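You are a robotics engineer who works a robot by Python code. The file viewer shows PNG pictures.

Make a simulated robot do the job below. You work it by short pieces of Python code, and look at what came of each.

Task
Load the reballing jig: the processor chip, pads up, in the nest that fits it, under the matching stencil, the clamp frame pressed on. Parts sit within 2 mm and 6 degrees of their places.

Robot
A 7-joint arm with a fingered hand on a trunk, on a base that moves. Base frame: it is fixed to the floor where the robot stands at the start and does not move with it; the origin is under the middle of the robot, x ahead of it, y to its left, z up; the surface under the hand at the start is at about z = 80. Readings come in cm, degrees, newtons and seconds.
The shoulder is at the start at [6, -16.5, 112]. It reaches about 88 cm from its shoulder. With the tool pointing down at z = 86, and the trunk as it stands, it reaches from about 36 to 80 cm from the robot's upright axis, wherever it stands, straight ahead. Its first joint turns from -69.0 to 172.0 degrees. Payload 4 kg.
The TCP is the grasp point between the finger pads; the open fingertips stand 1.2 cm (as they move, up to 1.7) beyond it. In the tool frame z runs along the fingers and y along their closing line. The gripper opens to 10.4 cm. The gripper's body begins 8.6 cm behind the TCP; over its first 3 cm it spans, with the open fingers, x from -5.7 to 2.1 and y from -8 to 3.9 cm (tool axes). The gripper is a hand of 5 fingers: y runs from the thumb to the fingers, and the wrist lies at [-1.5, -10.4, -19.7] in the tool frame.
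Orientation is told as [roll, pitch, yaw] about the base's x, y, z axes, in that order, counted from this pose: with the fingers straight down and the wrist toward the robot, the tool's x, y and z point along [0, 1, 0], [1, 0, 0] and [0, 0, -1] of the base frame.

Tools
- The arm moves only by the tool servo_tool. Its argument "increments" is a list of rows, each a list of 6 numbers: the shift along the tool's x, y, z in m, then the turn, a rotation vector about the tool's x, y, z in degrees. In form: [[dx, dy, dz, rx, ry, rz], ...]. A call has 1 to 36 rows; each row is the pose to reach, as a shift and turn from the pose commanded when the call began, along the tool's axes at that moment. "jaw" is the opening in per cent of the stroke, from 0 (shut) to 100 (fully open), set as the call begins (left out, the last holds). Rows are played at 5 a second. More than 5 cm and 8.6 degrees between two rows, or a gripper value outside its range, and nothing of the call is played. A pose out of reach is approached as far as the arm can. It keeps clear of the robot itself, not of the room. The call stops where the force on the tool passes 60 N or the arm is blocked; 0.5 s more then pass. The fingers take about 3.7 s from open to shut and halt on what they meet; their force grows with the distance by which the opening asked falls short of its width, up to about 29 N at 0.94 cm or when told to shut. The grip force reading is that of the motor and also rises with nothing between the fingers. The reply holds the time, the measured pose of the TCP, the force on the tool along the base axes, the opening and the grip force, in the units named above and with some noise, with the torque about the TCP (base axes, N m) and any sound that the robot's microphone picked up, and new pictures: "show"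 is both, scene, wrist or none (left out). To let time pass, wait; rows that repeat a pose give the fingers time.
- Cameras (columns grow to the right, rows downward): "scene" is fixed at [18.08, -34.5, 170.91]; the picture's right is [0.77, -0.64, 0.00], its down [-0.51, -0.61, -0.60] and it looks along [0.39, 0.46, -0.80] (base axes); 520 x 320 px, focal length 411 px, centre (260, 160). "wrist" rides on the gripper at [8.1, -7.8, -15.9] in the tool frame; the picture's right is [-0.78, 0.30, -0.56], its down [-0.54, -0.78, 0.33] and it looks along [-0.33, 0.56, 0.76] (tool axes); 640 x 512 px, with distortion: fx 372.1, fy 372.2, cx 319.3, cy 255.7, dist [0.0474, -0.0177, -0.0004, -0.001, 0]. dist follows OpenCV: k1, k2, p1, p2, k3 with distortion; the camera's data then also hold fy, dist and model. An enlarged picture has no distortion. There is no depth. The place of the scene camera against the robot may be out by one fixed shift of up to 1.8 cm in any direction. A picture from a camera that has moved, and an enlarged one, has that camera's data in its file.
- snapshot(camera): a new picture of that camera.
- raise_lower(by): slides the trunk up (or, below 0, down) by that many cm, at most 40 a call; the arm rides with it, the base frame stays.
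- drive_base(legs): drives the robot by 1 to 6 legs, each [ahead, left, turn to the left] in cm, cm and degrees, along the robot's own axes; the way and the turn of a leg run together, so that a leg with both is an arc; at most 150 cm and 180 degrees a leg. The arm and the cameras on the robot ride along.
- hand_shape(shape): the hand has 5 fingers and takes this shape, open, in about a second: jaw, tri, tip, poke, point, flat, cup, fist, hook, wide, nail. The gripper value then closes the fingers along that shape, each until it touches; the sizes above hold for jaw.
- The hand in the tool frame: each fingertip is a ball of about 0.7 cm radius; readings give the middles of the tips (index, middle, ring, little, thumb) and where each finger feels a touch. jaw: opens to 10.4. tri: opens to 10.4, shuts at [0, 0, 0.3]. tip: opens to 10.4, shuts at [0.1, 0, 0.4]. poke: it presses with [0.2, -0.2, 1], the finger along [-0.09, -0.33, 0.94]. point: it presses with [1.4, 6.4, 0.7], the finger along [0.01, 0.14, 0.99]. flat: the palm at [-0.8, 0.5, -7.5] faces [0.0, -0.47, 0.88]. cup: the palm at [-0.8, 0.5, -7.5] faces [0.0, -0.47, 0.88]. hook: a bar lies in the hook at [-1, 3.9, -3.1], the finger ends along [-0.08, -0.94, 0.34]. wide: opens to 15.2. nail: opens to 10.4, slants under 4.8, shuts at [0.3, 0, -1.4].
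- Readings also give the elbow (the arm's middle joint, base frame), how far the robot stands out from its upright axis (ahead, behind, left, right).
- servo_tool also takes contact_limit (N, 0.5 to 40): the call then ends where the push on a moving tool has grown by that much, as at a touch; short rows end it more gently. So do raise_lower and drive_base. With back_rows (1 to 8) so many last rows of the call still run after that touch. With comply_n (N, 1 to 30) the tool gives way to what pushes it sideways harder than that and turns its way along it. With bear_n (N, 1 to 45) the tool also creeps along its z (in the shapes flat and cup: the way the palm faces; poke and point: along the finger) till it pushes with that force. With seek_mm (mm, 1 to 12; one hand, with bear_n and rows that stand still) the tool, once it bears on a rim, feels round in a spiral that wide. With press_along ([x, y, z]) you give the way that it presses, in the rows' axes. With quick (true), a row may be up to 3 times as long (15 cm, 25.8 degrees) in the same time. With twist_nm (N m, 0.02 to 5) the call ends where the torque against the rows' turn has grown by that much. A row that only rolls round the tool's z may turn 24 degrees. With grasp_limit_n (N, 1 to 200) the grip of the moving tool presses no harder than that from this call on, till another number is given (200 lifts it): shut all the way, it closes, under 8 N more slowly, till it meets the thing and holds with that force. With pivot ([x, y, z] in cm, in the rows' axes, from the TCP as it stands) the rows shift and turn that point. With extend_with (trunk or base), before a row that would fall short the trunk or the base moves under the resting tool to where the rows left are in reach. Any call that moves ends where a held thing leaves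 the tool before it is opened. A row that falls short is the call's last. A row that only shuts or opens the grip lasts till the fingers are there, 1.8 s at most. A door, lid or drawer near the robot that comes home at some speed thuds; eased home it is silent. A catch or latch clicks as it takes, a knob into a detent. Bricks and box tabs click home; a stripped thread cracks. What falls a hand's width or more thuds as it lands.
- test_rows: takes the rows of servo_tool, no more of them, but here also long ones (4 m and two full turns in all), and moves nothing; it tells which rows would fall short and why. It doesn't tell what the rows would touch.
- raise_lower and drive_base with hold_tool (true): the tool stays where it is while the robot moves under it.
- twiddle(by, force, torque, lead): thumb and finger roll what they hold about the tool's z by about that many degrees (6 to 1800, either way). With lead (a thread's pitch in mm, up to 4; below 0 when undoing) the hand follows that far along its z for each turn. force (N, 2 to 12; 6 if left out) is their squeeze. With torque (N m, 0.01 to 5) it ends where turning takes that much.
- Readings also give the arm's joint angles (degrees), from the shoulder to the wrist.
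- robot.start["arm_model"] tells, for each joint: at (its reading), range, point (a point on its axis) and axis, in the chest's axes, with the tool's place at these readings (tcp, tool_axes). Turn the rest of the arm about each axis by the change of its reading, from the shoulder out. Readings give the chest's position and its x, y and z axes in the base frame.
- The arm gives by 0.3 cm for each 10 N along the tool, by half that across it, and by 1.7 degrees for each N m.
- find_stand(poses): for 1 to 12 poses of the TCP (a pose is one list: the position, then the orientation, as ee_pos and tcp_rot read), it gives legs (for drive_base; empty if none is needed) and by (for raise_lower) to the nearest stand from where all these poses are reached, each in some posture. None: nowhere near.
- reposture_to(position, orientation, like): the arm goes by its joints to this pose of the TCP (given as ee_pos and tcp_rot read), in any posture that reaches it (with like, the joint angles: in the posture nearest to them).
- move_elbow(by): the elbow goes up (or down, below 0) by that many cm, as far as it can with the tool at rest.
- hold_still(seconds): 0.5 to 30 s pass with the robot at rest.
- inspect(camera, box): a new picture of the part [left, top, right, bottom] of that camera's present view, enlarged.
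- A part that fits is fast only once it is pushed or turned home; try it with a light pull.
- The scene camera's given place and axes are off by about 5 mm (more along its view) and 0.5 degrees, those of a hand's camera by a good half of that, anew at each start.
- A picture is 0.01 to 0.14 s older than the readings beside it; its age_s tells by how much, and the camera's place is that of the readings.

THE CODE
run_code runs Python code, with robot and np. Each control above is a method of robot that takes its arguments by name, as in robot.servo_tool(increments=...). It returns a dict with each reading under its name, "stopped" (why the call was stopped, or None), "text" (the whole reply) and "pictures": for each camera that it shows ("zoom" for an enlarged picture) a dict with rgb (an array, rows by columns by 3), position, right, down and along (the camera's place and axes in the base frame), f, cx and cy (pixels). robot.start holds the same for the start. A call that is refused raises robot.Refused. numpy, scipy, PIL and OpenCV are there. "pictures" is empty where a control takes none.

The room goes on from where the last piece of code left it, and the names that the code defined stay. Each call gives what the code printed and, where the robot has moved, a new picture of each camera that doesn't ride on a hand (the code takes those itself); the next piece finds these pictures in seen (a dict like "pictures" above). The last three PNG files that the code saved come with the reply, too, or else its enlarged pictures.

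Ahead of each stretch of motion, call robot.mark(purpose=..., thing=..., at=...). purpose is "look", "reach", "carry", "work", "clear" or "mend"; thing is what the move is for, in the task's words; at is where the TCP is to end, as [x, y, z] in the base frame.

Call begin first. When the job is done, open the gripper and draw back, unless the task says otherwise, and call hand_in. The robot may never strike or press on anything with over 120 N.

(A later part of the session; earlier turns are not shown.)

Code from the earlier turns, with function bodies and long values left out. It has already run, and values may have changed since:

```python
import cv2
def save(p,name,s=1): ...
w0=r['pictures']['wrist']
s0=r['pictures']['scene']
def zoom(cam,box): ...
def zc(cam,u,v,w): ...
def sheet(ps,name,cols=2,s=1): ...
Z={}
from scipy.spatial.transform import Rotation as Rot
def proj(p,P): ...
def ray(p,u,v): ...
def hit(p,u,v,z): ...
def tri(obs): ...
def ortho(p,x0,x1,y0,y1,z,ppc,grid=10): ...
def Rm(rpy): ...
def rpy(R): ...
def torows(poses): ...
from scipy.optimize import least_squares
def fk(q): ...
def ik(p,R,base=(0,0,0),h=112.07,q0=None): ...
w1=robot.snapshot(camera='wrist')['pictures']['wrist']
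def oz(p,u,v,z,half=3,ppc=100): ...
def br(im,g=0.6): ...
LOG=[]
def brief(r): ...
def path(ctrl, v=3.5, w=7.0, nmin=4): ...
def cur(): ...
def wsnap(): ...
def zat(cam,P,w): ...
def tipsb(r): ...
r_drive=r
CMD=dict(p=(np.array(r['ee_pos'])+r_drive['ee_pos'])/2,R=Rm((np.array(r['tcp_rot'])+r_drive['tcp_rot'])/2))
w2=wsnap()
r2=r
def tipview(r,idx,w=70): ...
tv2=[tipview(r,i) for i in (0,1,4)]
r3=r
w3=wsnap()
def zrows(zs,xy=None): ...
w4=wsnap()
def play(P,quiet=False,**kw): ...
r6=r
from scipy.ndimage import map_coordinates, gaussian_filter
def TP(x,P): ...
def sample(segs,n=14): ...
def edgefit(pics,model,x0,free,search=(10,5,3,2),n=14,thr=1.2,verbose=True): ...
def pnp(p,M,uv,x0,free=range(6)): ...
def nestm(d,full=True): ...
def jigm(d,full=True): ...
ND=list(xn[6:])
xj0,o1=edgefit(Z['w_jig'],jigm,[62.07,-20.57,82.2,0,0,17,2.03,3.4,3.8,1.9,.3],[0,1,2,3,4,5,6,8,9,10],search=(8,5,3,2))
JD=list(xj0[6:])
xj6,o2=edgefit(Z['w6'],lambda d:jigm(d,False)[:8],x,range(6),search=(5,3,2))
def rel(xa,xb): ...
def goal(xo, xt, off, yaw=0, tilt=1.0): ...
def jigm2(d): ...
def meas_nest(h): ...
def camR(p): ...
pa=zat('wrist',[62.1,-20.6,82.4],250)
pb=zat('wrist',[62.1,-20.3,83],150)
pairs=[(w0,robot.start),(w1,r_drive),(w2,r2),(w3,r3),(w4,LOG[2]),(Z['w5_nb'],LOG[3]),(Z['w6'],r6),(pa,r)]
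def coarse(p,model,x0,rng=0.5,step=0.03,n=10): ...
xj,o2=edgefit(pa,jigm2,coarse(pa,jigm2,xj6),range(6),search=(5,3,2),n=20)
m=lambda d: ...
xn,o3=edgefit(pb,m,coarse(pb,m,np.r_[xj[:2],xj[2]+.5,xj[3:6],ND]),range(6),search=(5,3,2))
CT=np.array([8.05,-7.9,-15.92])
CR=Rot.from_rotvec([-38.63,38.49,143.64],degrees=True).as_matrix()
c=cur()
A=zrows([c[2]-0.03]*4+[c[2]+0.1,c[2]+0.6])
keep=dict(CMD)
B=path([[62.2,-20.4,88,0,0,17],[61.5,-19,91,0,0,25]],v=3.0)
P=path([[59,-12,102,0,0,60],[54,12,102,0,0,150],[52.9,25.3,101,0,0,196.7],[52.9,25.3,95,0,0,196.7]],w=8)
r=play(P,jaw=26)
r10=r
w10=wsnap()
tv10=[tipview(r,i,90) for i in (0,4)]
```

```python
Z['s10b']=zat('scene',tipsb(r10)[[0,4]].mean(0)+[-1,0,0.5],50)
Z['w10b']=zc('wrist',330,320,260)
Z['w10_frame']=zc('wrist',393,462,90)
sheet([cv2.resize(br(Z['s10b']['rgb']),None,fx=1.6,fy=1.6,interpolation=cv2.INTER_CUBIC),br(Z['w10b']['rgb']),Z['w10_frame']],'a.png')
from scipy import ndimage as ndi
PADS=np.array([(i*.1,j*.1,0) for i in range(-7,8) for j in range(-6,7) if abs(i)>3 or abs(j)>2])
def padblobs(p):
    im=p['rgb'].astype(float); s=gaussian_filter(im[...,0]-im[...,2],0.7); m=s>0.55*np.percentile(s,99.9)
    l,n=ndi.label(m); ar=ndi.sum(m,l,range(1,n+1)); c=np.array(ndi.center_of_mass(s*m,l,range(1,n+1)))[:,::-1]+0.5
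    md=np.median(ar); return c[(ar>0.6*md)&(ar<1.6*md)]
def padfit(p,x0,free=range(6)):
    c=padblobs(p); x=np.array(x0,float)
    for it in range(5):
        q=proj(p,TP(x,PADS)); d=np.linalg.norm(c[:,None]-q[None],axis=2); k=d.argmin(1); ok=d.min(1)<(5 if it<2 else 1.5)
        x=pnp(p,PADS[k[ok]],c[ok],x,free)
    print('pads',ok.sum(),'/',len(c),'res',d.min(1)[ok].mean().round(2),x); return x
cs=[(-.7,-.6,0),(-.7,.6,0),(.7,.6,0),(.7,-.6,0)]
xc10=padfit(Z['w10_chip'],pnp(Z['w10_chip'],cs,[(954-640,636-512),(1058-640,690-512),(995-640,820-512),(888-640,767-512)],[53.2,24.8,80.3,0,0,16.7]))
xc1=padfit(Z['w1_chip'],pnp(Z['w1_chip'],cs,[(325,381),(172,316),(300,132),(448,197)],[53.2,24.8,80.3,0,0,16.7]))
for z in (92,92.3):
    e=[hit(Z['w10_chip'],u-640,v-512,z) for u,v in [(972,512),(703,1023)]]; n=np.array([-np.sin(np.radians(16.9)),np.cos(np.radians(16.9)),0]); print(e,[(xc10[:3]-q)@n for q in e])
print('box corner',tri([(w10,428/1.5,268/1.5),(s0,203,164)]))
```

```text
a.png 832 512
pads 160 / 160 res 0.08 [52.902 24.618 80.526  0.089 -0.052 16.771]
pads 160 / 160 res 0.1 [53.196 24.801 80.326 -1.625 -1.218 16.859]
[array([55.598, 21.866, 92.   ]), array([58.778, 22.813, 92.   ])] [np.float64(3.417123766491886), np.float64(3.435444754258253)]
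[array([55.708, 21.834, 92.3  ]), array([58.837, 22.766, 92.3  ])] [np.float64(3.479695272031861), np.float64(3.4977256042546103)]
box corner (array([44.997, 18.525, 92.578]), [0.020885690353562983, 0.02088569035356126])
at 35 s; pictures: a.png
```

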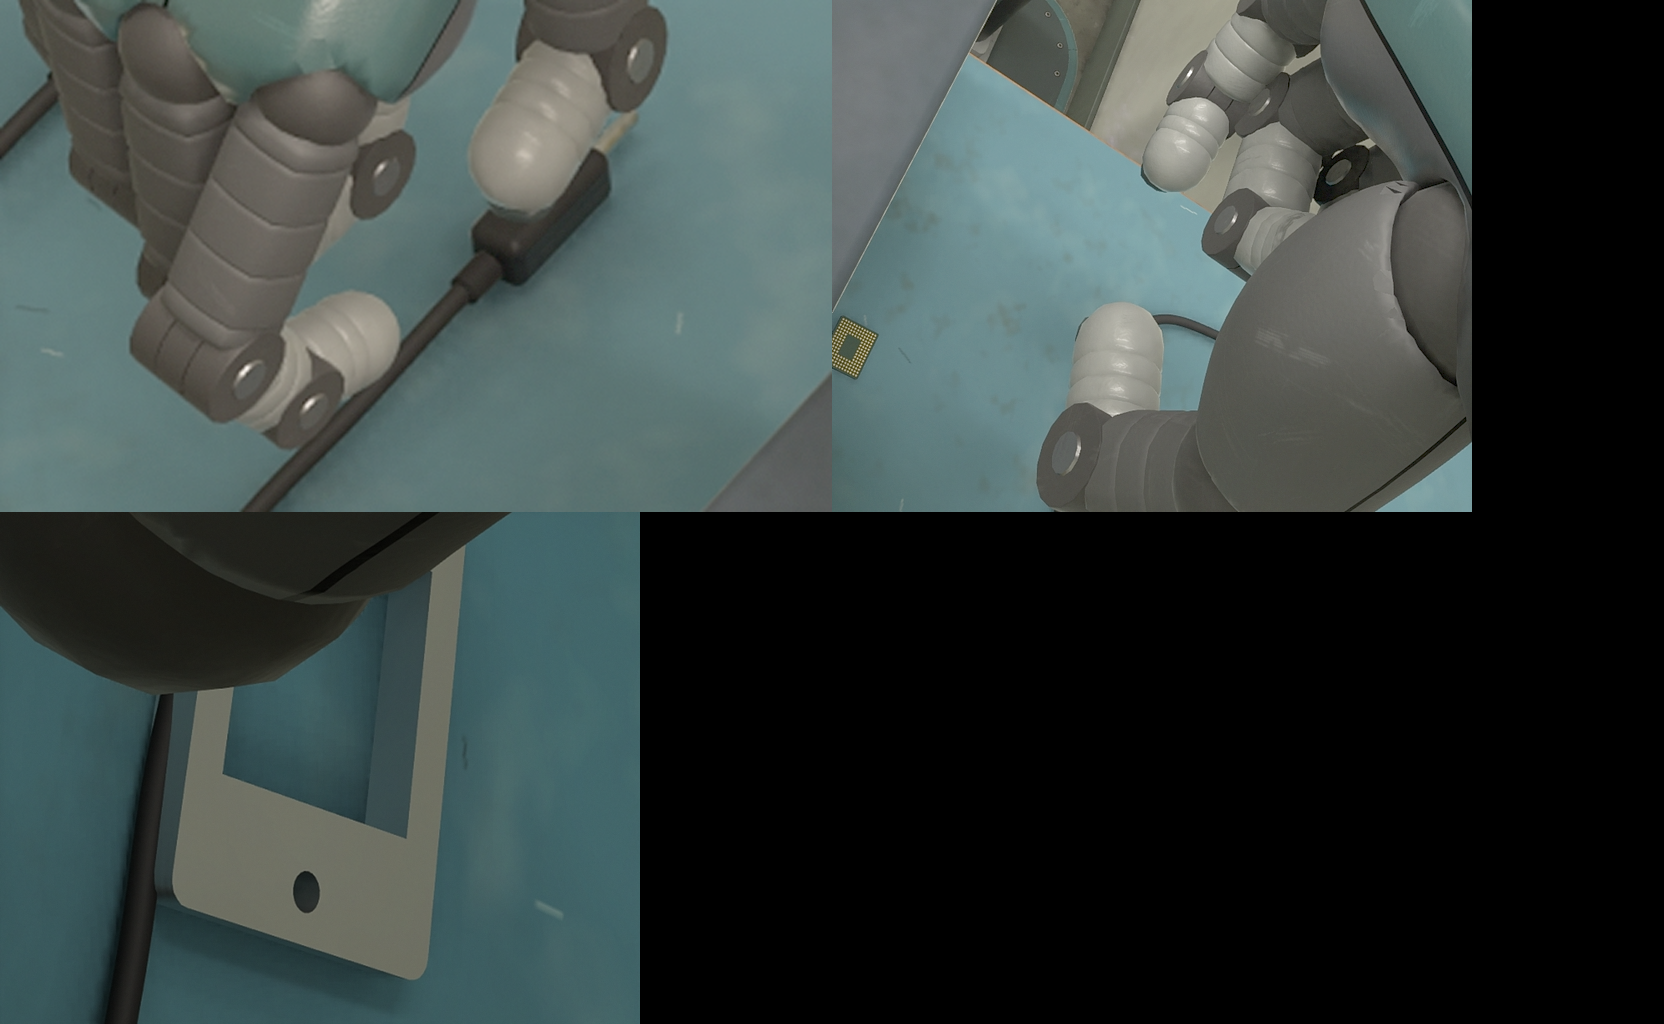

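```python
def toolcam(p,d=np.zeros(3)):
    q=dict(p); q['position']=CT+d; q['right'],q['down'],q['along']=CR.T; return q
obs=[(tv2[0][0],r2['fingertips'][0],(357,259)),(tv2[1][0],r2['fingertips'][1],(365,235)),(tv10[0][0],r10['fingertips'][0],(355,213)),(tv10[1][0],r10['fingertips'][4],(365,238))]
def f(d): return np.r_[np.concatenate([proj(toolcam(p,d),t)-uv for p,t,uv in obs])/5,(d-[-0.04,-0.168,0.28])/0.07]
s=least_squares(f,np.zeros(3)); DC=s.x; print(DC,s.fun)
def hitx(p,u,v,x):
    d=ray(p,u,v); return p['position']+d*(x-p['position'][0])/d[0]
q=toolcam(Z['w10b'],DC)
print('index DIP cap',hitx(q,1186-832,77,1.25),hitx(q,1186-832,77,1.0)); print('thumb IP cap',hitx(q,1066-832,453,1.2),hitx(q,1066-832,453,1.0))
print('index nail',hitx(toolcam(tv10[0][0],DC),253,262,0.55),hitx(toolcam(tv10[0][0],DC),322,311,-0.15))
print('thumb nail',hitx(toolcam(tv10[1][0],DC),905-640,160,0.55))
# scene camera in the tool frame, shifted so the ball centres agree
Rt=Rm([0,0,196.7]); sp=dict(Z['s10b']); sp['position']=Rt.T@(sp['position']-CMD['p'])
for k in ('right','down','along'): sp[k]=Rt.T@sp[k]
sh=np.mean([ (lambda v,d:v-d*(v@d))(np.array(t)-sp['position'],ray(sp,u/1.6,v/1.6)) for t,(u,v) in [(r10['fingertips'][0],(353,337)),(r10['fingertips'][4],(520,160))]],0); sp['position']=sp['position']+sh; print('scene shift',Rt@sh)
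print('DIP',tri([(q,1186-832,77),(sp,314/1.6,410/1.6)])); print('IP',tri([(q,1066-832,453),(sp,640/1.6,60/1.6)]))
print('PIP',tri([(toolcam(w10,DC),561/1.5,315/1.5),(sp,249/1.6,378/1.6)]))
# jig pins
for p,xj,uv in [(Z['w_jig'],xj0,(287,207)),(Z['w6'],xj6,(225,188))]:
    Rj=Rot.from_euler('xyz',xj[3:6],degrees=True).inv(); o=Rj.apply(p['position']-xj[:3]); d=Rj.apply(ray(p,*uv)); print('pin top',o-d*o[0]/d[0])
```

```text
[-0.008  0.024  0.243] [ 1.767 -1.851 -0.014  1.887 -0.5    1.237 -1.012 -2.205  0.459  2.743
 -0.53 ]
index DIP cap [ 1.25   2.924 -2.624] [ 1.     3.322 -2.144]
thumb IP cap [ 1.2   -4.56  -2.761] [ 1.    -4.464 -2.384]
index nail [ 0.55   1.591 -0.791] [-0.15   1.608 -0.723]
thumb nail [ 0.55  -1.602 -0.557]
scene shift [ 0.545 -0.206  0.086]
DIP (array([ 0.812,  3.653, -1.729]), [0.02494308831802602, 0.024943088318030954])
IP (array([ 0.789, -4.36 , -1.977]), [0.0042854429538202975, 0.004285442953814288])
PIP (array([ 0.98 ,  4.988, -3.824]), [0.03865022078015458, 0.03865022078014802])
pin top [0.    2.728 1.619]
pin top [0.    2.708 1.552]
at 35 s; pictures: none, as the robot has not moved
```

```python
DC=np.array([-0.01,-0.02,0.26])
robot.mark(purpose='reach',thing='processor chip',at=[53.03,24.94,79.4])
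r=play(path([[53.03,24.94,83.5,0,0,196.8]],v=2.2)); r11=r
w11=wsnap(); print(w11['position']); save(w11,'w.png')
Z['s11']=zat('scene',[58,18,96],150); Z['s11b']=zat('scene',[60,22,98],70)
sheet([br(Z['s11']['rgb']),br(Z['s11b']['rgb'])],'a.png',s=1.5)
def armpts(r):
    return np.array(r['chest position'])+fk(r['joint angles'])[2]@np.array(r['chest axes'])
print(armpts(r))
```

```text
time_s: 37.3
ee_pos: [53.01, 25.13, 83.55]
tcp_rot: [0.0, -0.2, -163.2]
contact_force: [0.9, 0.3, -0.5]
torque: [0.0, -0.01, -0.05]
gripper_width: 2.73
grasp_force: 0.1
shape: nail
fingertips: [[0.2, 1.99, -1.37], [-0.96, -0.42, -4.68], [-2.49, -0.7, -5.46], [-3.6, -0.76, -6.23], [0.23, -2.06, -1.49]]
joint angles: [81.6, 29.9, -92.9, 90.2, 115.7, -100.1, -116.0]
elbow: [54.71, -1.41, 107.63]
trunk travel left (down, up): [-61.6, 29.4]
CMD [53.03 24.94 83.5 ] [   0.     0.  -163.2]
[62.96 19.41 99.34]
a.png 780 480
[[ 19.079  10.102 112.026]
 [ 21.354   3.482 112.033]
 [ 31.278   1.512 110.738]
 [ 54.795  -1.126 107.472]
 [ 58.527   8.502 105.951]
 [ 62.307  29.765 103.276]
 [ 59.133  28.791  98.889]]
at 37 s; pictures: scene, w.png, a.png
```

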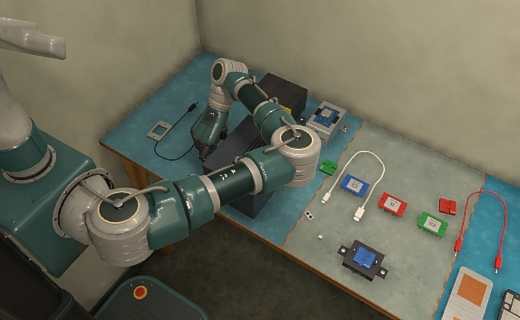

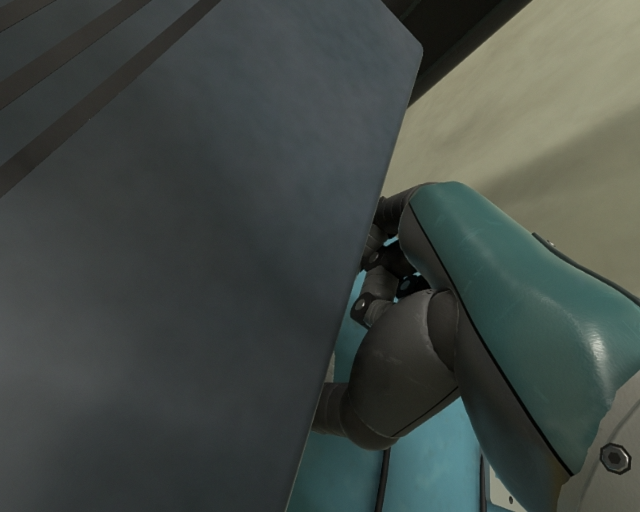

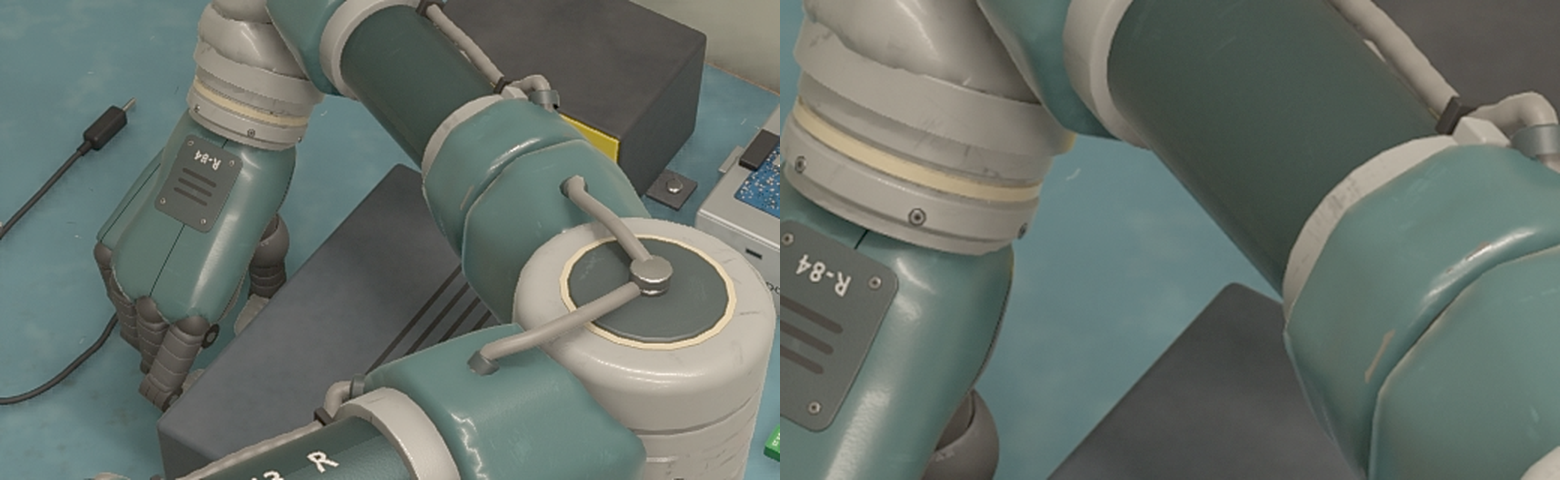

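```python
r=play(zrows(list(np.arange(83.05,80.0,-0.47))+[79.95,79.8]+list(np.arange(79.7,78.95,-0.08))),contact_limit=2.5); r12=r
w12=wsnap(); print(w12['position'])
```

```text
time_s: 41.3
ee_pos: [53.05, 24.98, 79.28]
tcp_rot: [0.1, -0.3, -163.2]
contact_force: [0.0, -0.7, 2.3]
torque: [-0.06, 0.04, 0.02]
gripper_width: 2.74
grasp_force: 0.1
shape: nail
fingertips: [[0.2, 1.99, -1.37], [-0.96, -0.42, -4.68], [-2.49, -0.7, -5.46], [-3.6, -0.76, -6.23], [0.23, -2.06, -1.49]]
touch: [[0.57, 1.55, -0.65], -, -, -, -]
joint angles: [77.5, 29.0, -94.1, 87.7, 111.9, -97.7, -118.5]
elbow: [54.1, -0.85, 105.33]
trunk travel left (down, up): [-61.5, 29.5]
stopped in row 18: the force on the tool changed by as much as was asked; the commanded pose now lies on the row's line, as far along as the tool got
CMD [53.03 24.94 79.28] [   0.     0.  -163.2]
[62.82 19.49 95.1 ]
at 41 s; pictures: scene
```

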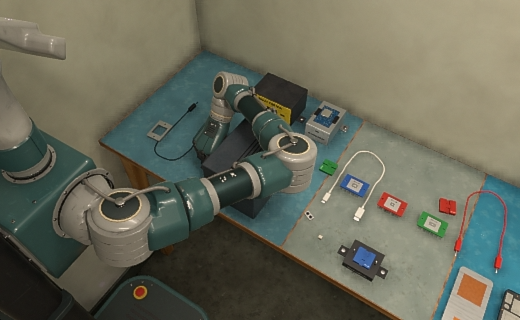

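```python
r=play(zrows([cur()[2]]*4),bear_n=3)
```

```text
time_s: 42.7
ee_pos: [53.0, 24.98, 79.32]
tcp_rot: [0.1, -0.3, -163.1]
contact_force: [0.9, -1.2, 5.0]
mean force: [0.35, -1.04, 3.22]
torque: [-0.02, 0.06, 0.02]
gripper_width: 2.66
grasp_force: 0.0
shape: nail
fingertips: [[0.2, 1.99, -1.37], [-0.96, -0.42, -4.68], [-2.49, -0.7, -5.46], [-3.6, -0.76, -6.23], [0.23, -2.06, -1.49]]
touch: [[0.57, 1.52, -0.66], -, -, -, -]
joint angles: [77.5, 29.0, -94.0, 87.7, 111.9, -97.8, -118.5]
elbow: [54.1, -0.85, 105.33]
trunk travel left (down, up): [-61.5, 29.5]
CMD [53.03 24.94 79.27] [   0.     0.  -163.2]
at 43 s; pictures: scene
```

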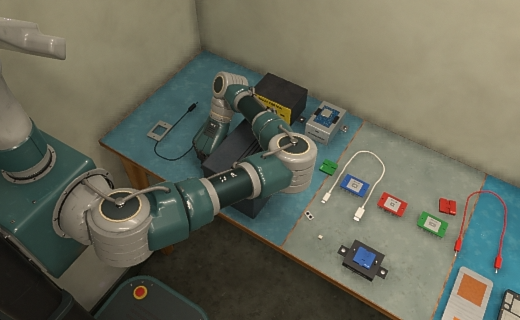

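```python
c=cur(); g=np.r_[c[:3],rpy(Rot.from_rotvec(np.array([-0.287,0.958,0])*1.0,degrees=True).as_matrix()@CMD['R'])]; print(g)
r=play([g]*8,bear_n=3,jaw=0,grasp_limit_n=5); r13=r
```

```text
[  53.03    24.94    79.27    -0.002   -1.    -163.2  ]
time_s: 44.8
ee_pos: [52.95, 25.06, 79.29]
tcp_rot: [0.3, -0.8, -163.2]
contact_force: [0.3, 0.7, 2.7]
mean force: [-0.21, 0.11, 2.94]
torque: [-0.02, 0.03, -0.02]
gripper_width: 1.13
grasp_force: 5.0
shape: nail
fingertips: [[0.41, 1.19, -1.37], [-0.91, -0.38, -5.58], [-2.4, -0.63, -6.3], [-3.55, -0.73, -6.82], [0.33, -1.5, -1.48]]
touch: [[0.11, 0.82, -0.8], -, -, -, [-0.1, -0.86, -0.78]]
joint angles: [77.4, 28.6, -94.0, 87.0, 112.2, -98.2, -118.6]
elbow: [54.37, -0.87, 105.13]
trunk travel left (down, up): [-61.5, 29.5]
CMD [53.03 24.94 79.24] [  -0.002   -1.    -163.2  ]
at 45 s; pictures: scene
```

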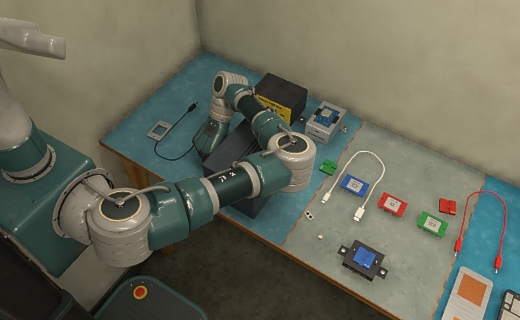

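```python
robot.mark(purpose='carry',thing='processor chip, out from beside the box to an open spot for a crosswise grip',at=[71.5,-19.5,79.3])
z0=cur()[2]
r=play(zrows(z0+np.array([0.4,1.2,2.0,3.0,4.5,6.5,8.5,10.5,12.5,14,15,15.5]))); r14=r
def heldzoom(w=70,pt=(0.2,0,-0.85)):
    p=wsnap(); u,v=proj(toolcam(p,DC),pt); return zc('wrist',u,v,w)
Z['w14']=heldzoom(80); sheet([Z['w14'],wsnap()],'a.png')
```

```text
time_s: 48.4
ee_pos: [52.81, 25.09, 94.67]
tcp_rot: [0.4, -0.8, -163.2]
contact_force: [0.5, -0.3, -0.1]
torque: [-0.02, -0.01, -0.02]
gripper_width: 1.1
grasp_force: 4.4
shape: nail
fingertips: [[0.37, 1.22, -1.27], [-0.9, -0.31, -5.74], [-2.47, -0.49, -6.43], [-3.71, -0.58, -6.9], [0.33, -1.5, -1.48]]
touch: [[-0.1, 0.65, -0.8], -, -, -, [-0.09, -0.84, -0.68]]
joint angles: [93.6, 30.4, -90.8, 91.6, 127.8, -107.0, -110.9]
elbow: [55.08, -1.75, 113.82]
trunk travel left (down, up): [-61.5, 29.5]
CMD [53.03 24.94 94.74] [  -0.002   -1.    -163.2  ]
a.png 640 512
at 48 s; pictures: scene, a.png
```

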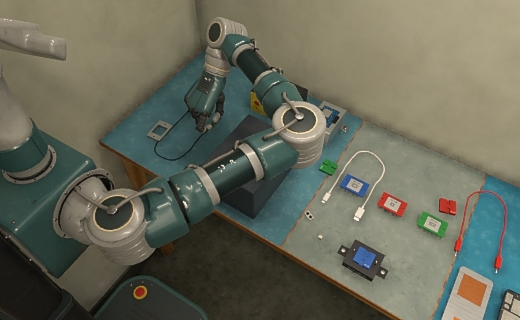

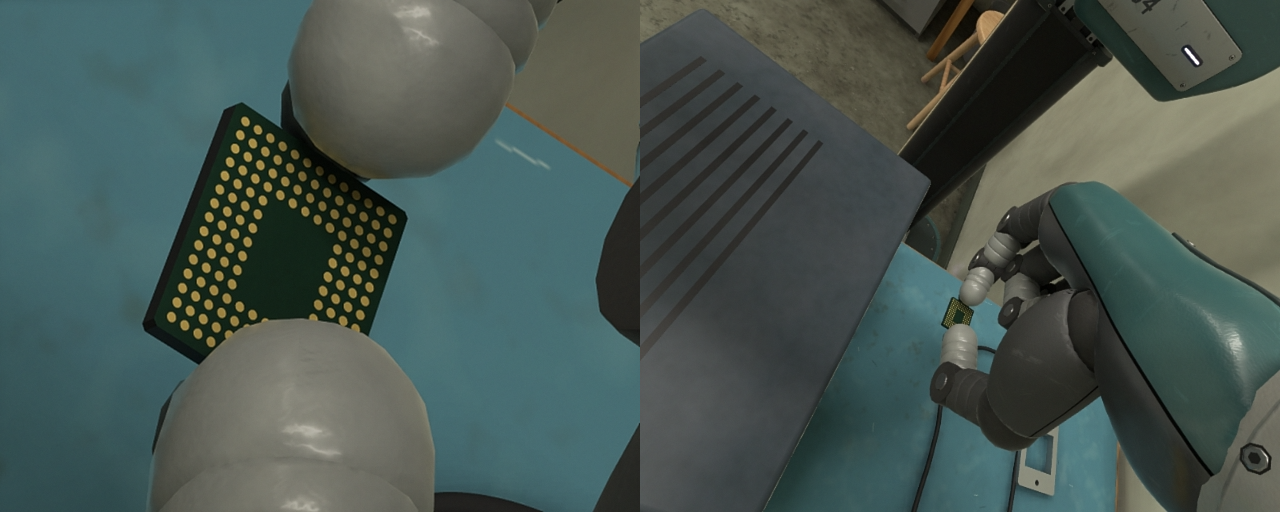

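```python
def cmdcam(p):
    q=dict(p); q['position']=CMD['p']+CMD['R']@(CT+DC); q['right'],q['down'],q['along']=(CMD['R']@CR).T; return q
p=cmdcam(Z['w14'])
x=pnp(p,[(.7,.6,0),(.7,-.6,0),(-.7,.6,0),(-.7,.3,0)],[(245,121),(392,219),(171,318),(211,342)],np.r_[CMD['p']+[0,0,.8],0,0,196.8])
xh=padfit(p,x); HELD=rel(xh,cur()); print('chip in level-tool frame',HELD)
P=path([[53.2,24,100,0,0,192],[58,6,100,0,0,135],[71.5,-19.5,94,0,0,70],[71.5,-19.5,80.6,0,0,70]],v=3,w=7); print(len(P)); print(P[::3].round(1))
print(robot.test_rows(increments=torows([(q[:3],Rm(q[3:])) for q in list(P)+[np.array([71.5,-19.5,79.2,0,0,70]),np.array([71.5,-19.5,83,0,0,25]),np.array([71.5,-19.5,79.2,0,0,-20])]]))['text'])
```

```text
pads 101 / 101 res 0.13 [ 53.271  24.647  95.496  -0.058  -0.003 195.471]
chip in level-tool frame [-0.133  0.35   0.758 -0.079  0.997 -1.329]
25
[[ 53.1  24.8  95.2  -0.   -0.9 196.3]
 [ 54.1  20.6  99.3  -0.   -0.1 181.5]
 [ 55.8  14.1 100.    0.    0.  160.7]
 [ 58.2   7.1  99.5   0.    0.  139.8]
 [ 61.6  -0.4  98.3   0.    0.  119. ]
 [ 65.5  -8.2  96.6   0.    0.   98.7]
 [ 69.2 -15.2  92.6   0.    0.   80.9]
 [ 71.3 -19.1  85.    0.    0.   71. ]
 [ 71.5 -19.5  80.6   0.    0.   70. ]]
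would fall short: row 28 (row 28: the arm is stretched; short by 2.5 cm and 204.0 degrees; another posture of the arm reaches the last pose; with extend_with the robot looks for a place from which the rows are in reach)
fingertips at the last pose, as now bent (base frame): [[72.8, -19.4, 80.5], [71.0, -20.1, 84.9], [70.2, -21.6, 85.6], [69.7, -22.7, 86.1], [70.2, -18.6, 80.7]]
at 48 s; pictures: scene
```

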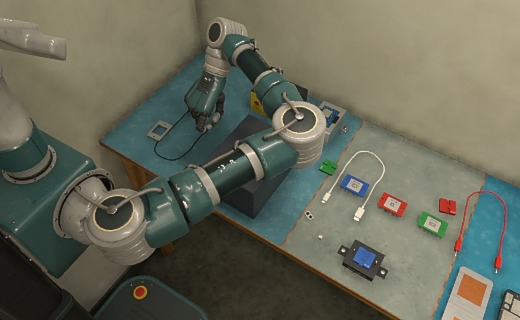

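```python
P=path([[53.2,24,100,0,-1,192],[58,6,100,0,-1,135],[72,-20,94,0,-1,70],[72,-20,80.3,0,-1,70]],v=3,w=7)
r=play(P); 
print(r['stopped'],r['grasp_force'])
if r['stopped'] is None and r['grasp_force']>2:
    r=play(zrows([80.05,79.8,79.65]+list(np.arange(79.57,79.0,-0.07))),contact_limit=1.5)
Z['w15']=heldzoom(80); sheet([Z['w15'],wsnap()],'a.png')
```

```text
time_s: 54.7
ee_pos: [72.03, -19.86, 80.42]
tcp_rot: [0.0, -0.7, 70.4]
contact_force: [0.8, -0.1, 0.2]
torque: [0.04, -0.01, -0.02]
gripper_width: 1.07
grasp_force: 4.4
shape: nail
fingertips: [[0.24, 1.1, -1.31], [-0.9, -0.31, -5.74], [-2.47, -0.49, -6.43], [-3.71, -0.58, -6.9], [0.26, -1.39, -1.55]]
touch: [[-0.09, 0.69, -0.81], -, -, -, [-0.21, -0.88, -0.67]]
joint angles: [78.2, 79.8, -99.2, 57.3, 139.8, -66.4, -90.5]
elbow: [39.62, -25.48, 110.0]
trunk travel left (down, up): [-61.5, 29.5]
CMD [ 72.  -20.   80.3] [-0. -1. 70.]
None 4.4
time_s: 57.4
ee_pos: [72.23, -19.84, 79.34]
tcp_rot: [0.0, -0.7, 70.4]
contact_force: [0.5, 0.2, 1.0]
torque: [0.02, 0.0, 0.02]
gripper_width: 1.09
grasp_force: 5.1
shape: nail
fingertips: [[0.45, 1.2, -1.41], [-0.9, -0.31, -5.74], [-2.47, -0.49, -6.43], [-3.71, -0.58, -6.9], [0.16, -1.5, -1.51]]
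touch: [[-0.07, 0.73, -0.78], -, -, -, [-0.16, -0.89, -0.7]]
joint angles: [76.6, 79.0, -99.1, 56.3, 141.0, -65.7, -91.7]
elbow: [39.81, -25.37, 109.82]
trunk travel left (down, up): [-61.5, 29.5]
stopped in row 11: the force on the tool changed by as much as was asked; the commanded pose now lies on the row's line, as far along as the tool got
CMD [ 72.   -20.    79.34] [-0. -1. 70.]
a.png 640 512
at 57 s; pictures: scene, a.png
```

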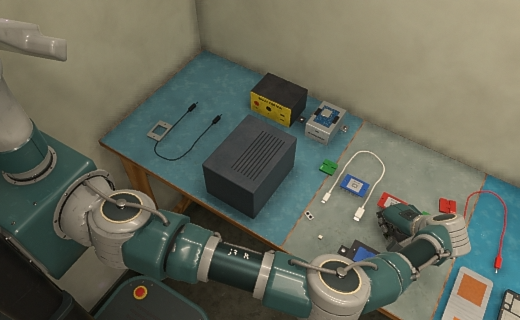

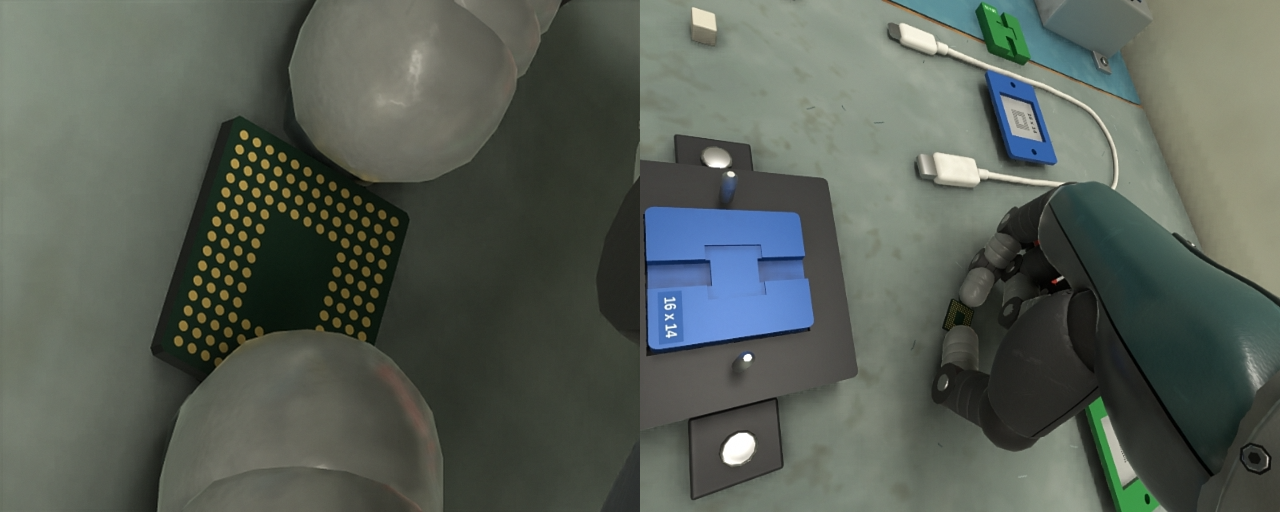

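```python
p=cmdcam(Z['w15'])
x=pnp(p,[(.7,.6,0),(.7,-.6,0),(-.7,.6,0),(-.7,.4,0)],[(244,135),(394,221),(179,342),(205,356)],np.r_[CMD['p']+[0,0,.8],0,0,70])
xh15=padfit(p,x); print('held',rel(xh15,cur()))
robot.mark(purpose='clear',thing='processor chip',at=[72,-20,79.4])
r=play(zrows([79.38]*4),jaw=25)
Z['w16']=heldzoom(100)
def chipm(d): return [[(.8,.65,0),(.8,-.65,0)],[(.75,-.7,0),(-.4,-.7,0)],[(.75,.7,-.12),(-.75,.7,-.12)],[(-.8,.65,-.12),(-.8,.3,-.12)]]
def chipfind(p,x0):
    c=padblobs(p); best=None
    from scipy.spatial import cKDTree
    W=np.array([hit(p,u,v,x0[2]) for u,v in c])[:,:2]; T=cKDTree(PADS[:,:2])
    for a in np.arange(-8,8.1,1):
        th=np.radians(x0[5]+a); Q=(W-x0[:2])@np.array([[np.cos(th),-np.sin(th)],[np.sin(th),np.cos(th)]])
        o=np.arange(-.5,.5,.025); S=np.stack(np.meshgrid(o,o),-1).reshape(-1,2)
        d=T.query(Q[None]-S[:,None])[0]; sc=np.minimum(d,.06).sum(1); k=sc.argmin()
        if best is None or sc[k]<best[0]: best=(sc[k],a,S[k],th)
    _,a,s,th=best; x=np.array(x0,float); x[5]+=a; x[:2]+=np.array([[np.cos(th),-np.sin(th)],[np.sin(th),np.cos(th)]])@s
    return padfit(p,x)
xc16=chipfind(cmdcam(Z['w16']),np.r_[xh15[:2],80.13,0,0,xh15[5]]); print('shift on release',rel(xc16,xh15))
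sheet([Z['w16']],'a.png')
```

```text
pads 113 / 113 res 0.11 [ 71.65  -20.096  80.102   0.193  -1.939  72.606]
held [-0.196  0.296  0.766  0.238 -0.94   2.605]
time_s: 59.2
ee_pos: [72.23, -19.87, 79.33]
tcp_rot: [0.0, -0.9, 70.3]
contact_force: [0.0, 0.3, -0.1]
mean force: [-0.27, -0.14, -0.16]
torque: [0.03, 0.01, 0.03]
gripper_width: 2.67
grasp_force: 0.1
shape: nail
fingertips: [[0.14, 2.15, -1.43], [-0.89, -0.38, -4.64], [-2.5, -0.74, -5.56], [-3.62, -0.8, -6.08], [0.24, -2.1, -1.49]]
joint angles: [76.5, 79.1, -99.0, 56.2, 141.2, -65.7, -91.8]
elbow: [39.81, -25.37, 109.82]
trunk travel left (down, up): [-61.5, 29.5]
CMD [ 72.   -20.    79.38] [-0. -1. 70.]
pads 160 / 160 res 0.11 [ 71.582 -20.055  80.127   0.057  -0.125  71.699]
shift on release [ 0.02   0.077  0.024 -0.167  1.81  -0.914]
a.png 640 512
at 59 s; pictures: scene, a.png
```

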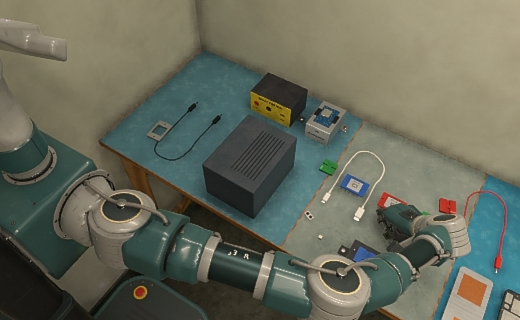

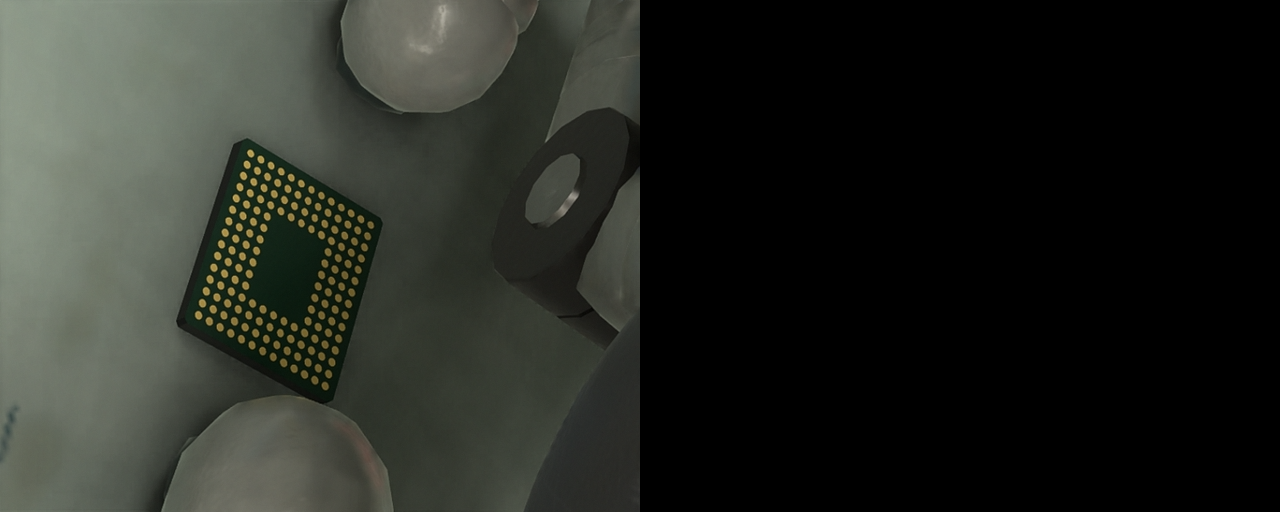

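```python
def Rz(a): return Rot.from_euler('z',a,degrees=True).as_matrix()
yaw=xc16[5]-90+0.2; t=xc16[:3]+[0.12,0.08,0]-Rz(yaw)@[-0.08,0.28,0]
robot.mark(purpose='reach',thing='processor chip',at=[t[0],t[1],79.3])
P=path([[72,-20,81.8,0,-1,70],[t[0],t[1],82.3,0,-1,26],[t[0],t[1],81.8,0,-1,yaw],[t[0],t[1],79.85,0,-1,yaw]],v=1.2,w=8); print(len(P))
r=play(P,jaw=24)
Z['w17']=heldzoom(100)
xc17=chipfind(cmdcam(Z['w17']),np.r_[xc16[:2]+[.12,.08],80.13,0,0,xc16[5]]); print('chip in tool',rel(xc17,cur()))
p=cmdcam(Z['w16']); print('corner bottom',[proj(p,TP(xc16,[(0,.7,-h)])) for h in (0,.1,.12,.15)])
sheet([Z['w17']],'a.png')
```

```text
16
time_s: 62.9
ee_pos: [71.76, -20.08, 79.81]
tcp_rot: [-0.2, -1.0, -17.9]
contact_force: [0.4, 0.9, -0.5]
torque: [-0.02, -0.02, 0.01]
gripper_width: 2.58
grasp_force: 0.1
shape: nail
fingertips: [[0.24, 1.97, -1.45], [-0.89, -0.38, -4.64], [-2.5, -0.74, -5.56], [-3.62, -0.8, -6.08], [0.18, -2.03, -1.56]]
joint angles: [71.7, 92.1, -93.7, 97.9, 50.3, -44.7, 64.4]
elbow: [33.01, -29.01, 111.68]
trunk travel left (down, up): [-61.5, 29.5]
CMD [ 71.691 -20.266  79.85 ] [  0.     -1.    -18.101]
pads 157 / 157 res 0.12 [ 71.591 -20.062  80.088  -0.112  -0.405  71.73 ]
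chip in tool [-0.155  0.163  0.241  0.888 -0.402 89.824]
corner bottom [array([[248.725, 371.309]]), array([[241.586, 373.754]]), array([[240.166, 374.24 ]]), array([[238.039, 374.969]])]
a.png 640 512
at 63 s; pictures: scene, a.png
```

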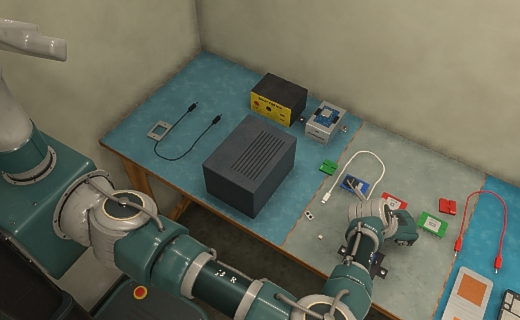

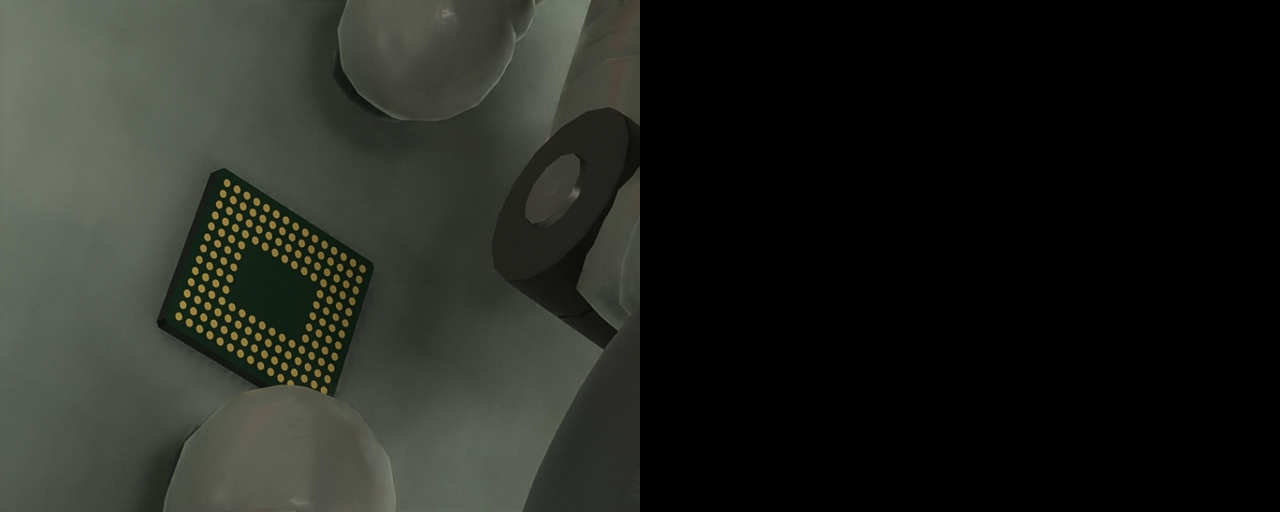

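```python
xy=(CMD['p']+Rz(yaw)@[-0.07,-0.1,0])[:2]
r=play(zrows([79.68,79.55]+list(np.arange(79.45,78.85,-0.08)),xy),contact_limit=2.5)
r=play(zrows([cur()[2]]*3),bear_n=3,quiet=True); print(r['ee_pos'],r.get('touch'),r.get('mean force'))
r=play(zrows([cur()[2]]*8),bear_n=3,jaw=0,grasp_limit_n=5)
Z['w18']=heldzoom(80); sheet([br(Z['w18']['rgb'])],'a.png')
xc18=chipfind(cmdcam(Z['w18']),np.r_[xc17[:2],CMD['p'][2]+0.8,0,0,xc17[5]]); print('chip in tool',rel(xc18,cur()))
```

```text
time_s: 65.1
ee_pos: [71.64, -20.26, 79.37]
tcp_rot: [-0.2, -1.0, -17.9]
contact_force: [-0.2, -0.2, 1.1]
torque: [0.02, 0.01, 0.0]
gripper_width: 2.57
grasp_force: 0.0
shape: nail
fingertips: [[0.24, 1.97, -1.45], [-0.89, -0.38, -4.64], [-2.5, -0.74, -5.56], [-3.62, -0.8, -6.08], [0.18, -2.03, -1.56]]
touch: [-, -, -, -, [0.18, -2.11, -0.75]]
joint angles: [71.1, 91.8, -94.0, 97.4, 49.9, -43.9, 64.9]
elbow: [33.12, -28.51, 111.5]
trunk travel left (down, up): [-61.5, 29.5]
stopped in row 8: the force on the tool changed by as much as was asked; the commanded pose now lies on the row's line, as far along as the tool got
CMD [ 71.593 -20.339  79.37 ] [  0.     -1.    -18.101]
[71.64, -20.21, 79.32] [[0.57, 1.47, -0.71], None, None, None, [0.03, -2.1, -0.71]] [0.02, -0.6, 3.35]
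time_s: 69.0
ee_pos: [71.65, -20.26, 79.33]
tcp_rot: [-0.1, -1.1, -17.8]
contact_force: [-0.5, -0.7, 2.8]
mean force: [0.12, -1.01, 3.19]
torque: [0.02, -0.03, -0.01]
gripper_width: 0.9
grasp_force: 4.9
shape: nail
fingertips: [[0.42, 1.08, -1.36], [-0.88, -0.29, -5.58], [-2.36, -0.62, -6.47], [-3.7, -0.78, -6.95], [0.21, -1.39, -1.47]]
touch: [[0.08, 0.65, -0.72], -, -, -, [-0.17, -0.91, -0.81]]
joint angles: [71.0, 91.8, -94.0, 97.4, 49.7, -43.8, 65.2]
elbow: [33.12, -28.51, 111.5]
trunk travel left (down, up): [-61.5, 29.5]
CMD [ 71.593 -20.339  79.28 ] [  0.     -1.    -18.101]
a.png 640 512
pads 104 / 104 res 0.1 [ 71.484 -19.963  80.044  -0.477  -0.405  72.388]
chip in tool [-0.208  0.324  0.768  0.523 -0.414 90.483]
at 69 s; pictures: scene, a.png
```

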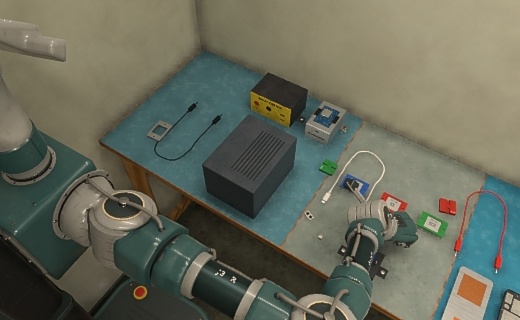

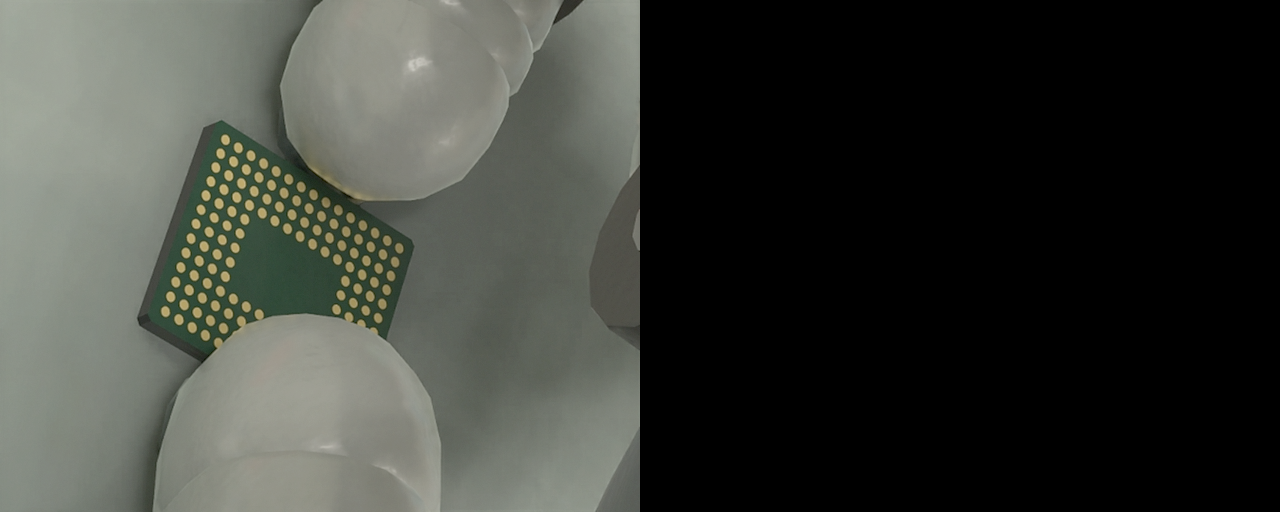

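```python
JX=np.r_[61.98,-20.62,81.93,0,0,17.1,JD]
yaw=16.5; t=JX[:3]-Rz(yaw)@[-0.2,0.32,0]-[0.05,0.08,0]
robot.mark(purpose='carry',thing='processor chip, into the nest',at=[t[0],t[1],81.75])
A=zrows(cur()[2]+np.array([0.4,1.2,2.0])); keep=dict(CMD); CMD['p']=A[-1,:3].copy(); c=cur()
B=path([[c[0],c[1],85,0,-1,-12],[t[0],t[1],85.5,0,-1,yaw],[t[0],t[1],82.25,0,-1,yaw]],v=1.8,w=6); CMD.update(keep)
r=play(np.vstack([A,B]))
Z['w19']=heldzoom(80); Z['w19b']=heldzoom(180); sheet([br(Z['w19']['rgb']),br(Z['w19b']['rgb'])],'a.png')
```

```text
time_s: 72.7
ee_pos: [62.19, -21.02, 82.17]
tcp_rot: [0.2, -1.1, 16.6]
contact_force: [0.0, -0.6, 1.0]
torque: [0.01, 0.01, 0.02]
gripper_width: 0.82
grasp_force: 5.5
shape: nail
fingertips: [[0.42, 1.08, -1.36], [-0.88, -0.29, -5.58], [-2.36, -0.62, -6.47], [-3.7, -0.78, -6.95], [0.34, -1.41, -1.47]]
touch: [[-0.11, 0.54, -0.71], -, -, -, [-0.15, -0.99, -0.76]]
joint angles: [72.5, 109.7, -96.3, 105.7, 91.7, -28.4, -3.5]
elbow: [23.34, -30.52, 114.85]
trunk travel left (down, up): [-61.5, 29.5]
CMD [ 62.213 -20.95   82.25 ] [ 0.  -1.  16.5]
a.png 640 512
at 73 s; pictures: scene, a.png
```

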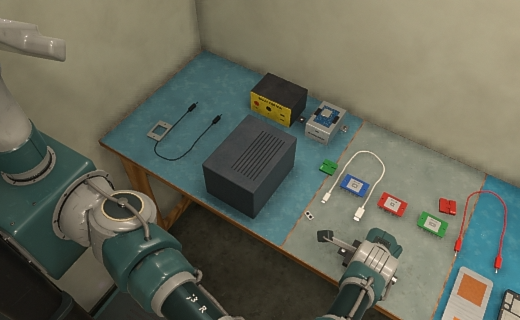

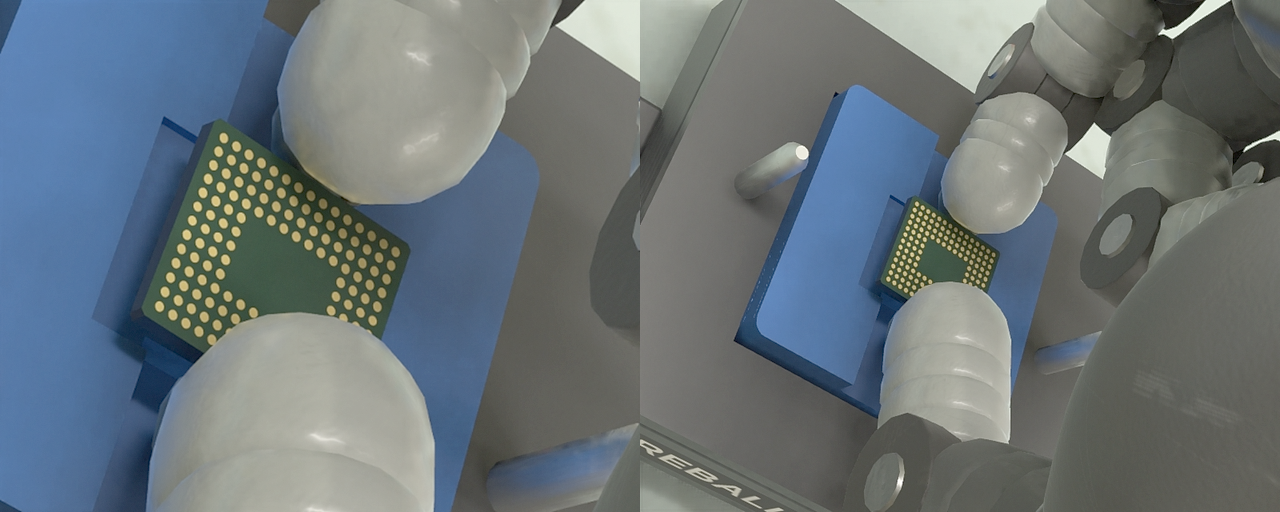

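```python
def nestm3(d):
    a,px,py,h,g=d
    return [[(a,a-.25,0),(a,g+.05,0)],[(-a+.25,a,0),(a-.25,a,0)],[(-a,a-.25,0),(-a,g+.05,0)],[(-1.5,-a,0),(a-.25,-a,0)],[(a,-a+.25,0),(a,-1.55,0)],[(px,py-.02,0),(px,0.6,0)],[(-a+.05,g,0),(-px-.1,g,0)]]
def padblobs(p):
    im=p['rgb'].astype(float); s=gaussian_filter(im[...,0]-im[...,2],0.7); m=s>0.55*np.percentile(s,99.9)
    l,n=ndi.label(m); ar=ndi.sum(m,l,range(1,n+1)); c=np.array(ndi.center_of_mass(s*m,l,range(1,n+1)))[:,::-1]+0.5
    md=np.median(ar); return c[(ar>0.75*md)&(ar<1.4*md)]
def meas_chip(guess=None):
    pa=cmdcam(heldzoom(80)); pb=cmdcam(heldzoom(180))
    xn,o=edgefit(pb,nestm3,coarse(pb,nestm3,np.r_[JX[:2],82.45,0,0,17.1,ND],rng=.35),[0,1,2,5],search=(5,3,2),n=20)
    xn2,_=edgefit(pb,nestm3,xn,range(6),search=(2,2),n=20)
    xc=chipfind(pa,np.r_[TP(cur(),[-0.2,0.32,0.77]),0,0,cur()[5]+90] if guess is None else guess)
    print('chip in nest',rel(xc,xn),rel(xc,xn2)); print('chip in tool',rel(xc,cur()))
    sheet([br(pa['rgb'])]+o,'a.png'); return xc,xn2
xc19,xn19=meas_chip()
p=cmdcam(Z['w18']); m=lambda d:[[(.8,.6,-d[0]),(.8,-.6,-d[0])]]
edgefit(cmdcam(Z['w19']),m,np.r_[xc19,0.14],[6],search=(4,3));
```

```text
fit [ 61.989 -20.602  82.47    0.      0.     17.001   2.      0.726   0.827
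   0.797   0.394] med res 0.1 n 137
fit [ 61.989 -20.602  82.471   0.014  -0.013  17.004   2.      0.726   0.827
   0.797   0.394] med res 0.1 n 137
pads 86 / 86 res 0.1 [ 61.9   -20.683  82.992  -0.267  -0.419 105.306]
chip in nest [-0.109 -0.051  0.522 -0.267 -0.419 88.305] [-0.108 -0.051  0.522 -0.255 -0.405 88.301]
chip in tool [-0.211  0.345  0.746  0.732 -0.399 88.799]
a.png 640 512
fit [ 61.9   -20.683  82.992  -0.267  -0.419 105.306   0.146] med res 0.21 n 14
at 73 s; pictures: a.png
```

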